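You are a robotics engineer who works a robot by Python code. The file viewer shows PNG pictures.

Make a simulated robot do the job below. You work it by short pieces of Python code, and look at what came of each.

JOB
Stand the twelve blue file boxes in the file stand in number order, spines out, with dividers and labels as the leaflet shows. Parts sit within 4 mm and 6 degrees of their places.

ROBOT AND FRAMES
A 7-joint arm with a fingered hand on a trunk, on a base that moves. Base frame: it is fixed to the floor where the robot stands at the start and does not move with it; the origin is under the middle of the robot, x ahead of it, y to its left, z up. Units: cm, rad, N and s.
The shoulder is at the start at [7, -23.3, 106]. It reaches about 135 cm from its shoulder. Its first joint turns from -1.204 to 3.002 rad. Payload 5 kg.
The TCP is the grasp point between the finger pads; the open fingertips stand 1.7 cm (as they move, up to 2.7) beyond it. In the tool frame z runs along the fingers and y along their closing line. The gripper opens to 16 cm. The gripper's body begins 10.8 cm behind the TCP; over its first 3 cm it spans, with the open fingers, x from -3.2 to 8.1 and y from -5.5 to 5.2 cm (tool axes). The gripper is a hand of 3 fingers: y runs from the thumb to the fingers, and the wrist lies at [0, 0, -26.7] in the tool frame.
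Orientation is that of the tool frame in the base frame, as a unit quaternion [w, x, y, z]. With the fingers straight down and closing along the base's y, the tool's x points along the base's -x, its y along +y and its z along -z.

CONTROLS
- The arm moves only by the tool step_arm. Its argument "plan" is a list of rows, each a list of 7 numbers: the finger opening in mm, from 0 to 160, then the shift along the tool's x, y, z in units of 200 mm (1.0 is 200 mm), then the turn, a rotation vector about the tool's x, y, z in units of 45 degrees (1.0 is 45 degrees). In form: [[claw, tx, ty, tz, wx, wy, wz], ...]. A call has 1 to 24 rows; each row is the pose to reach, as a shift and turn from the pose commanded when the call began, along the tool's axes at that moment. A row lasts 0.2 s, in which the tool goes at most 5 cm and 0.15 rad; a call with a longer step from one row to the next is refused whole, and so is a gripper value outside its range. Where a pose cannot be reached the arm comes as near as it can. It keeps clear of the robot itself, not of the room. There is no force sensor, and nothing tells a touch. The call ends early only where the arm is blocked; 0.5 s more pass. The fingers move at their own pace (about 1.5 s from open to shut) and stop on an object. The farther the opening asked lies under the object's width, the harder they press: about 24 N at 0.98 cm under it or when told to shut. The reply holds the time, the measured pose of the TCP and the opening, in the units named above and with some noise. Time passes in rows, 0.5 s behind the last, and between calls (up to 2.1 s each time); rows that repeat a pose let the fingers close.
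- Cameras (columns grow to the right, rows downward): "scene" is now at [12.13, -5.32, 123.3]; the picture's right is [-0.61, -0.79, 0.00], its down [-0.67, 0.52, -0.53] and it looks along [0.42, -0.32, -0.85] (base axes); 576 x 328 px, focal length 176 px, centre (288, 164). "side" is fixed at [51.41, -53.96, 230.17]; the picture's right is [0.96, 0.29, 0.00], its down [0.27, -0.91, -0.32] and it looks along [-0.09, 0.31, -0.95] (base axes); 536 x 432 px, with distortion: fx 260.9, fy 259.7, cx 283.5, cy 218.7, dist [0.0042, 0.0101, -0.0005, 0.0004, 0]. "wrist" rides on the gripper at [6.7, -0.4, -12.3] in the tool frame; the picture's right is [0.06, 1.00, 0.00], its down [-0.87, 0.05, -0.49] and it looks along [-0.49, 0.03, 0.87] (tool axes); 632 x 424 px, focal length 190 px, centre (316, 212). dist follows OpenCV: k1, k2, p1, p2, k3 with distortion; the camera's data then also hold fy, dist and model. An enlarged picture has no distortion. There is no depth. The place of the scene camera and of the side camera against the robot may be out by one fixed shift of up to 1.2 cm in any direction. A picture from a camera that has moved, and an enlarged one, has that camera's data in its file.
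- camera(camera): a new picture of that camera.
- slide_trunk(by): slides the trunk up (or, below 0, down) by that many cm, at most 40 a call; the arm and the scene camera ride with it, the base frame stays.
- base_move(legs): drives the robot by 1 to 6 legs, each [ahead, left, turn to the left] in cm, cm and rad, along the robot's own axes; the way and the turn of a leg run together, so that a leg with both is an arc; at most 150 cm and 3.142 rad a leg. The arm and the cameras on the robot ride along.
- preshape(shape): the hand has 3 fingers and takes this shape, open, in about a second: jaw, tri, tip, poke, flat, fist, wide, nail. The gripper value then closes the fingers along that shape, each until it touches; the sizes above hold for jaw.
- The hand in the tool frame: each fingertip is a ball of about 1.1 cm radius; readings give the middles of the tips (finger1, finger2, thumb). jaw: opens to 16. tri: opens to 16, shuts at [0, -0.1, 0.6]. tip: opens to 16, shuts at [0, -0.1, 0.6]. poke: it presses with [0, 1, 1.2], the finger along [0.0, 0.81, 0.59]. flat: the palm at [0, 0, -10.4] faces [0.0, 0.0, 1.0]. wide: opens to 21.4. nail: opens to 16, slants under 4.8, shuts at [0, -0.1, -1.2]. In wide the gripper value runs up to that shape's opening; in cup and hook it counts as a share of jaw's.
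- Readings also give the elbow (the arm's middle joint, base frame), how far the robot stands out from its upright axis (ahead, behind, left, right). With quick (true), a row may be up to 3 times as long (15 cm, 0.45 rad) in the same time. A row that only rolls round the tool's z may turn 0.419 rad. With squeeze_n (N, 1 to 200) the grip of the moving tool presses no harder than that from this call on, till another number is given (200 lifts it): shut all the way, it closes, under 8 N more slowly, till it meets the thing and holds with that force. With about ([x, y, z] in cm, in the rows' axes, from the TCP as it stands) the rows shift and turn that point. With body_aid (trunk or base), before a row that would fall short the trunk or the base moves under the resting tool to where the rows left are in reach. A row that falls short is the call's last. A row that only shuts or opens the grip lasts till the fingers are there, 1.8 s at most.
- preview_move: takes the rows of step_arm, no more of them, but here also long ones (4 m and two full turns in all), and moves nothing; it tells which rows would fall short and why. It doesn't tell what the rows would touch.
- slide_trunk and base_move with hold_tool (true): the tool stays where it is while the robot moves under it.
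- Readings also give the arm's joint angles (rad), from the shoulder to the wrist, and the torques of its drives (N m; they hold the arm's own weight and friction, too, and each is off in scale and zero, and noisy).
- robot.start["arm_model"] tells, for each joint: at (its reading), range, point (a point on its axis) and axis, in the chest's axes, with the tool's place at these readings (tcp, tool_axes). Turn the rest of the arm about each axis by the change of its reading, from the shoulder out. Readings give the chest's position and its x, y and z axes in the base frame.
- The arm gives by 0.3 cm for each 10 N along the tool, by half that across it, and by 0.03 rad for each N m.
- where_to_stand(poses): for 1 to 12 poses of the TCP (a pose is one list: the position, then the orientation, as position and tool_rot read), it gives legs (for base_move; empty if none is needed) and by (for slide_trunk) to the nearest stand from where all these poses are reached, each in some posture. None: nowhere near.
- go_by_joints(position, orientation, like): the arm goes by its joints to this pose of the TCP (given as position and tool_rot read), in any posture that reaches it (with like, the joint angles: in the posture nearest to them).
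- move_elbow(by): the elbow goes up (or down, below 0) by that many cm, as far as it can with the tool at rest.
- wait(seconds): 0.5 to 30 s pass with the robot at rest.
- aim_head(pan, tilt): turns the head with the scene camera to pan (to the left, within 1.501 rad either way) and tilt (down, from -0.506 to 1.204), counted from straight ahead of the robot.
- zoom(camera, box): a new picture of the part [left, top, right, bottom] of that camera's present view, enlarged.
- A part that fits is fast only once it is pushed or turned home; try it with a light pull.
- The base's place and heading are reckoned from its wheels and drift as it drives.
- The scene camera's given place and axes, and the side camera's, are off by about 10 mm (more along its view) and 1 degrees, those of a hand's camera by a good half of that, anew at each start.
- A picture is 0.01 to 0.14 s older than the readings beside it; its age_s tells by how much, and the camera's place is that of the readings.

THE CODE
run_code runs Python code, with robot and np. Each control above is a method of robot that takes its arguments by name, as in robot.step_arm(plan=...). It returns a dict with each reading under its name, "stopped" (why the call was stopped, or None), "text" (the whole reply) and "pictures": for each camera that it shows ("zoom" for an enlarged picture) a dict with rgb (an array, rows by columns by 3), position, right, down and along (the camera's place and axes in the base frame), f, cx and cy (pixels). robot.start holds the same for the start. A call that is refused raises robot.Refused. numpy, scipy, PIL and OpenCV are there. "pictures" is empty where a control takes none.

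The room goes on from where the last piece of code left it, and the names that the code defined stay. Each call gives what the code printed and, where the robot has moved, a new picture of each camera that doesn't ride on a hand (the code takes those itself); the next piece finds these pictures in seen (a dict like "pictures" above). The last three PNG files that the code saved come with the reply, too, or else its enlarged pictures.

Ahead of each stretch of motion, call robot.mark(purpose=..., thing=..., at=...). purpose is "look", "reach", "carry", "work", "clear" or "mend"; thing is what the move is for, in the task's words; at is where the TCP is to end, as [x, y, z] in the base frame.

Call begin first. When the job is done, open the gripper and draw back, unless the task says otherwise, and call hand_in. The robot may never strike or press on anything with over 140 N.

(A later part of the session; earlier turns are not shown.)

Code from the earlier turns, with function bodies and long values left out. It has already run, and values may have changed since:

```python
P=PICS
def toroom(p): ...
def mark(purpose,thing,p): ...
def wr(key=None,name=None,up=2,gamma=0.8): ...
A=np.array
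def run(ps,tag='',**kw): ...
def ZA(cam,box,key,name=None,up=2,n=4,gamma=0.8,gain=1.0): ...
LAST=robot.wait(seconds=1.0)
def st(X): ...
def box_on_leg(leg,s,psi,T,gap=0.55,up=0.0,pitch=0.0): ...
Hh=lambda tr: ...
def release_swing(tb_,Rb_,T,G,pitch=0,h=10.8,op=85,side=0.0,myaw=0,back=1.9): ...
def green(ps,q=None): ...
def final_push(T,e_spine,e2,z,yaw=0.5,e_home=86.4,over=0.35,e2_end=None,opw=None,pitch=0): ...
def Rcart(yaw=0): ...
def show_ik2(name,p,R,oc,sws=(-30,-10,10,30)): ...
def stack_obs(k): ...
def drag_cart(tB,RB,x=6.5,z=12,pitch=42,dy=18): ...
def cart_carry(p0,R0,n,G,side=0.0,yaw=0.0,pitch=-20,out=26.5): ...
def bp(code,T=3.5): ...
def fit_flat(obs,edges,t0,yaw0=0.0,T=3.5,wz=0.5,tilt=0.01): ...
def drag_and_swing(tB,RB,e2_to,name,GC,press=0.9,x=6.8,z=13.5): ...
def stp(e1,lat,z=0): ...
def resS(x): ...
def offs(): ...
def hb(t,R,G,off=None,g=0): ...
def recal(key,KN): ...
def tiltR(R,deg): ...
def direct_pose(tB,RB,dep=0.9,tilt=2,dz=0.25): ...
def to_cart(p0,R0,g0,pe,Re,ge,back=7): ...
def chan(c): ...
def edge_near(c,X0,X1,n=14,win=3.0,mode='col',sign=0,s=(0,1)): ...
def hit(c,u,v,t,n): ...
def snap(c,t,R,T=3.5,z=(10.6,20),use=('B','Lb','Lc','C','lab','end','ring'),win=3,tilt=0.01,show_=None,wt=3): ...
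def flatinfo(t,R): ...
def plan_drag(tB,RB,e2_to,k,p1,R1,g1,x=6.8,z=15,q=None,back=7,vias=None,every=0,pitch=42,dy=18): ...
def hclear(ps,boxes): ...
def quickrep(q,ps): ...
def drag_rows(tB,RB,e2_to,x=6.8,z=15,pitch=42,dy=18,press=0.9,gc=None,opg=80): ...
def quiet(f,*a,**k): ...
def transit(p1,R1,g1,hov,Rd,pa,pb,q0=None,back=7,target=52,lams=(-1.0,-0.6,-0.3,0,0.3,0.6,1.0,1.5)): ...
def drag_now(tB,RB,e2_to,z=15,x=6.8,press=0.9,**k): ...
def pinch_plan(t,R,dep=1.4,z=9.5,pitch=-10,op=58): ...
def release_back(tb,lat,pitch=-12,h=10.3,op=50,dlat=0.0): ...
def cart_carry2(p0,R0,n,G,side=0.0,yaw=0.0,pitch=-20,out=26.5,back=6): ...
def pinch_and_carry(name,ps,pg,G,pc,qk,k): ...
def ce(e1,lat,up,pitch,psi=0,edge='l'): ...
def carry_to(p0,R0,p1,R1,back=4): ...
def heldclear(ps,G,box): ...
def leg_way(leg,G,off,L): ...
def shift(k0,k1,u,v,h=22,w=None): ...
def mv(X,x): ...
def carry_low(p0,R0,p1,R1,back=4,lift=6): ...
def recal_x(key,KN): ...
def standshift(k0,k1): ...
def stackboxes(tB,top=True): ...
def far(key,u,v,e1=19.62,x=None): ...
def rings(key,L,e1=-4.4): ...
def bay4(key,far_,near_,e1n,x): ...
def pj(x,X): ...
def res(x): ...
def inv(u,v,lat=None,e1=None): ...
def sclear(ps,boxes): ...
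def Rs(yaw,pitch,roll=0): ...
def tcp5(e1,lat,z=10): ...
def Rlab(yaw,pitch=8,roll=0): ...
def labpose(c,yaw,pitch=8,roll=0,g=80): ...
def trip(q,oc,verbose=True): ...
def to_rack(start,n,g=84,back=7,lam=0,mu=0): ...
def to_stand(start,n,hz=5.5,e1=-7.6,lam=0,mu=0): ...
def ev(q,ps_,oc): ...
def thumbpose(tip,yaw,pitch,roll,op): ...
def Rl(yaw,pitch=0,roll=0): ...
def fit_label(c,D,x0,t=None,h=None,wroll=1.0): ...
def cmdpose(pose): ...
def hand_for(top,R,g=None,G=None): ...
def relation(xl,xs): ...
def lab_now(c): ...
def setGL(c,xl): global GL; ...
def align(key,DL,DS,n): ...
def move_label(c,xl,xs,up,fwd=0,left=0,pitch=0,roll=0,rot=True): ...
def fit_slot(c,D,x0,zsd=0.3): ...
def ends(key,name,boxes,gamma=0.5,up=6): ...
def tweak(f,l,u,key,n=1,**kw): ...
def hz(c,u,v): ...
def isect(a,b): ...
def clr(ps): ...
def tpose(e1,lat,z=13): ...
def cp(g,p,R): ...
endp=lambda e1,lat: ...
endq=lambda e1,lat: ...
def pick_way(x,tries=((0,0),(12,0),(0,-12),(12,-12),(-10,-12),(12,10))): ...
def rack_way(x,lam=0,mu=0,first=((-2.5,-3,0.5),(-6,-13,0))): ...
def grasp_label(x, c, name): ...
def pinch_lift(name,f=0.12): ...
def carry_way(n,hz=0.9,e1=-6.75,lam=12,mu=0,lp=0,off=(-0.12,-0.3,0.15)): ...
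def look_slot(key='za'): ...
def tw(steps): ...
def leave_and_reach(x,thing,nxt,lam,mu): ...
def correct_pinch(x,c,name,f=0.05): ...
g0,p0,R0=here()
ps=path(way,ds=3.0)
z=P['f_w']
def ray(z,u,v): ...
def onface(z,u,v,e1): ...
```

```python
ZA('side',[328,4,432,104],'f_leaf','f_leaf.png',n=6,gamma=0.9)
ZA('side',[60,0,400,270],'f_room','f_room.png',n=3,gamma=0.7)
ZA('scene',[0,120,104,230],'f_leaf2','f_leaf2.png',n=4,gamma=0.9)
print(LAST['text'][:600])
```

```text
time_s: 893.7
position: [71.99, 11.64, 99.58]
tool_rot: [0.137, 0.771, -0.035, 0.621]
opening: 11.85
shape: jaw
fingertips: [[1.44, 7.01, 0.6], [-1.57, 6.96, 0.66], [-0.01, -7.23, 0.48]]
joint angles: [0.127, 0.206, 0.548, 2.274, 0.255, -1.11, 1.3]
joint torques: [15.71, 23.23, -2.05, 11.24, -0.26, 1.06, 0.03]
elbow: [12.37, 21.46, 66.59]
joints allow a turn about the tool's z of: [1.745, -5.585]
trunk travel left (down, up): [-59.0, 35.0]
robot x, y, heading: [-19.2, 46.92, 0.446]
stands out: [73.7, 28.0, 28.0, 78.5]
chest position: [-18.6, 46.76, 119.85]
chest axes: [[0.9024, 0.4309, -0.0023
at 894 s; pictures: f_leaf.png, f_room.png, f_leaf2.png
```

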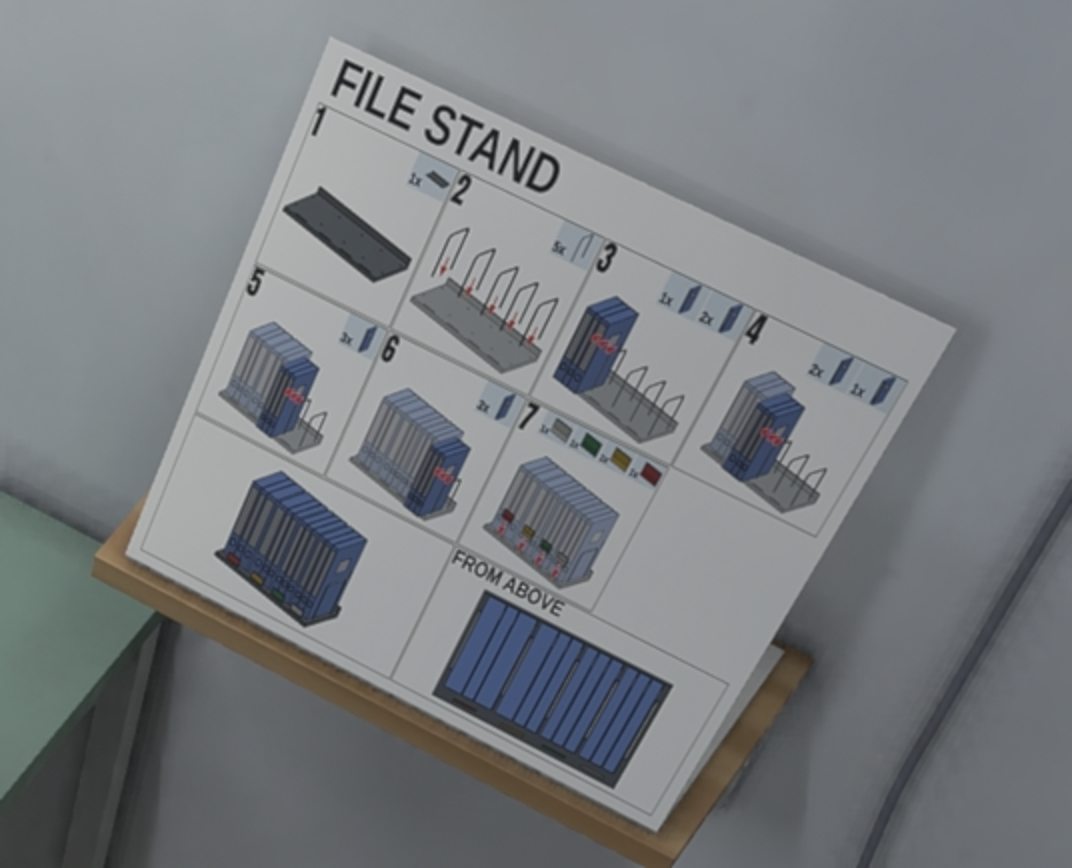

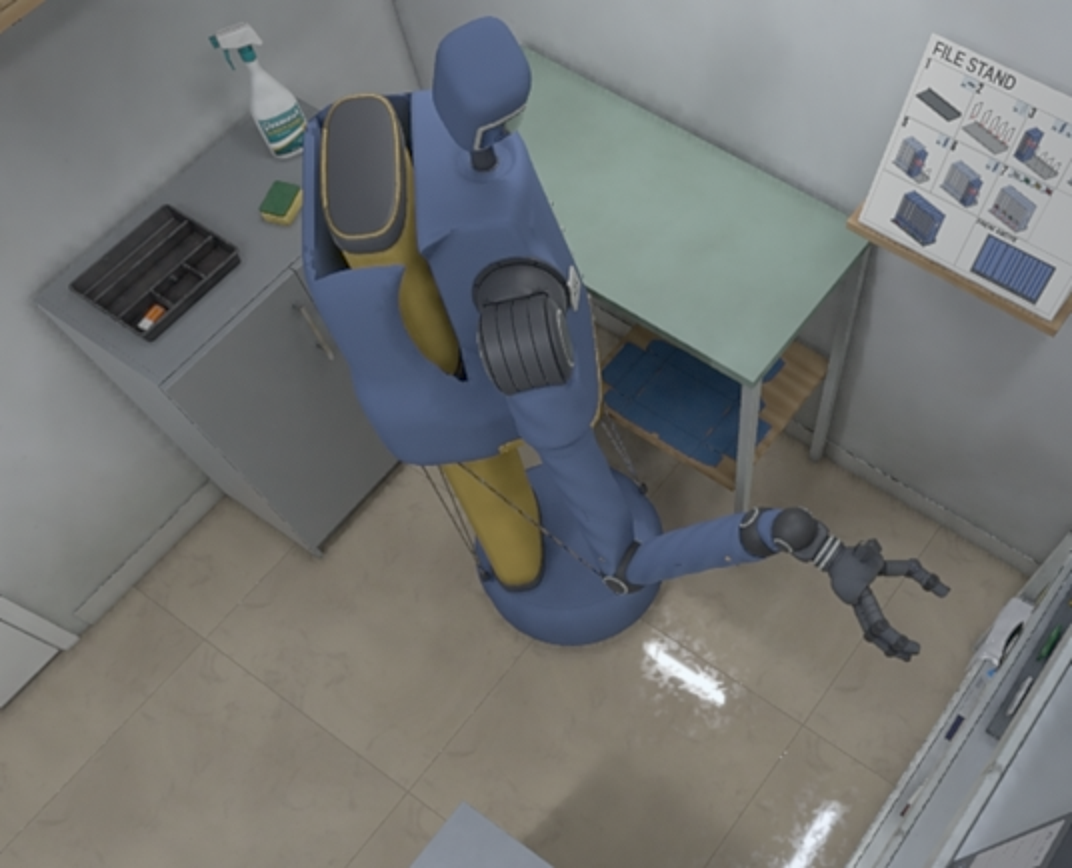

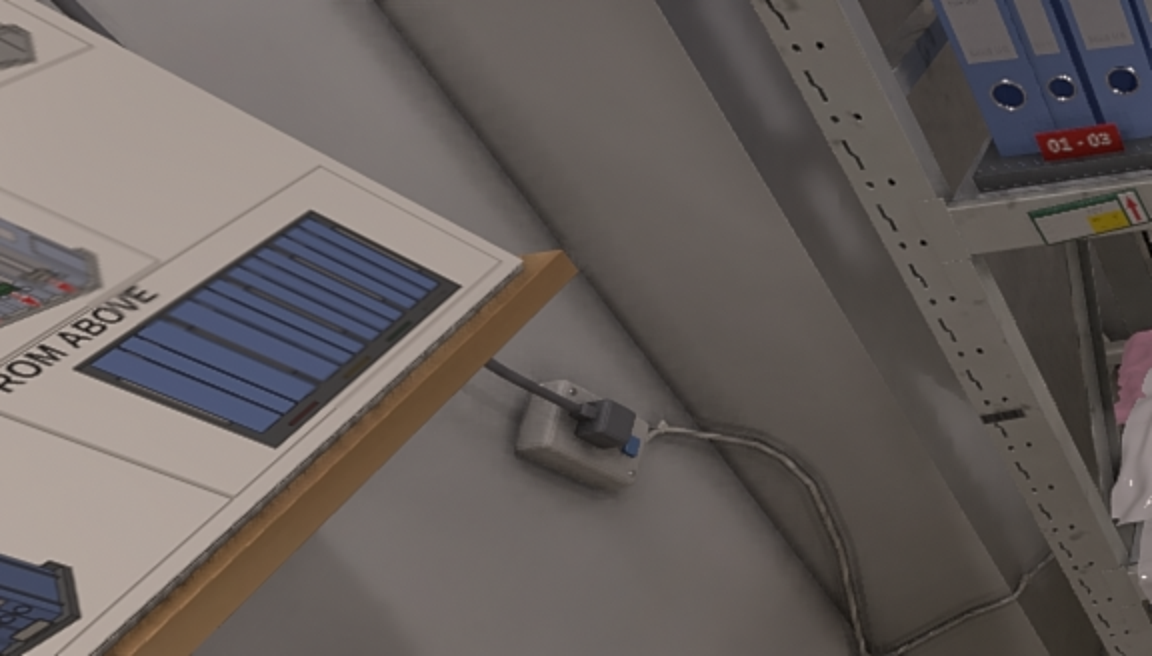

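Request:
hand_in()

```text
Handed in.
```

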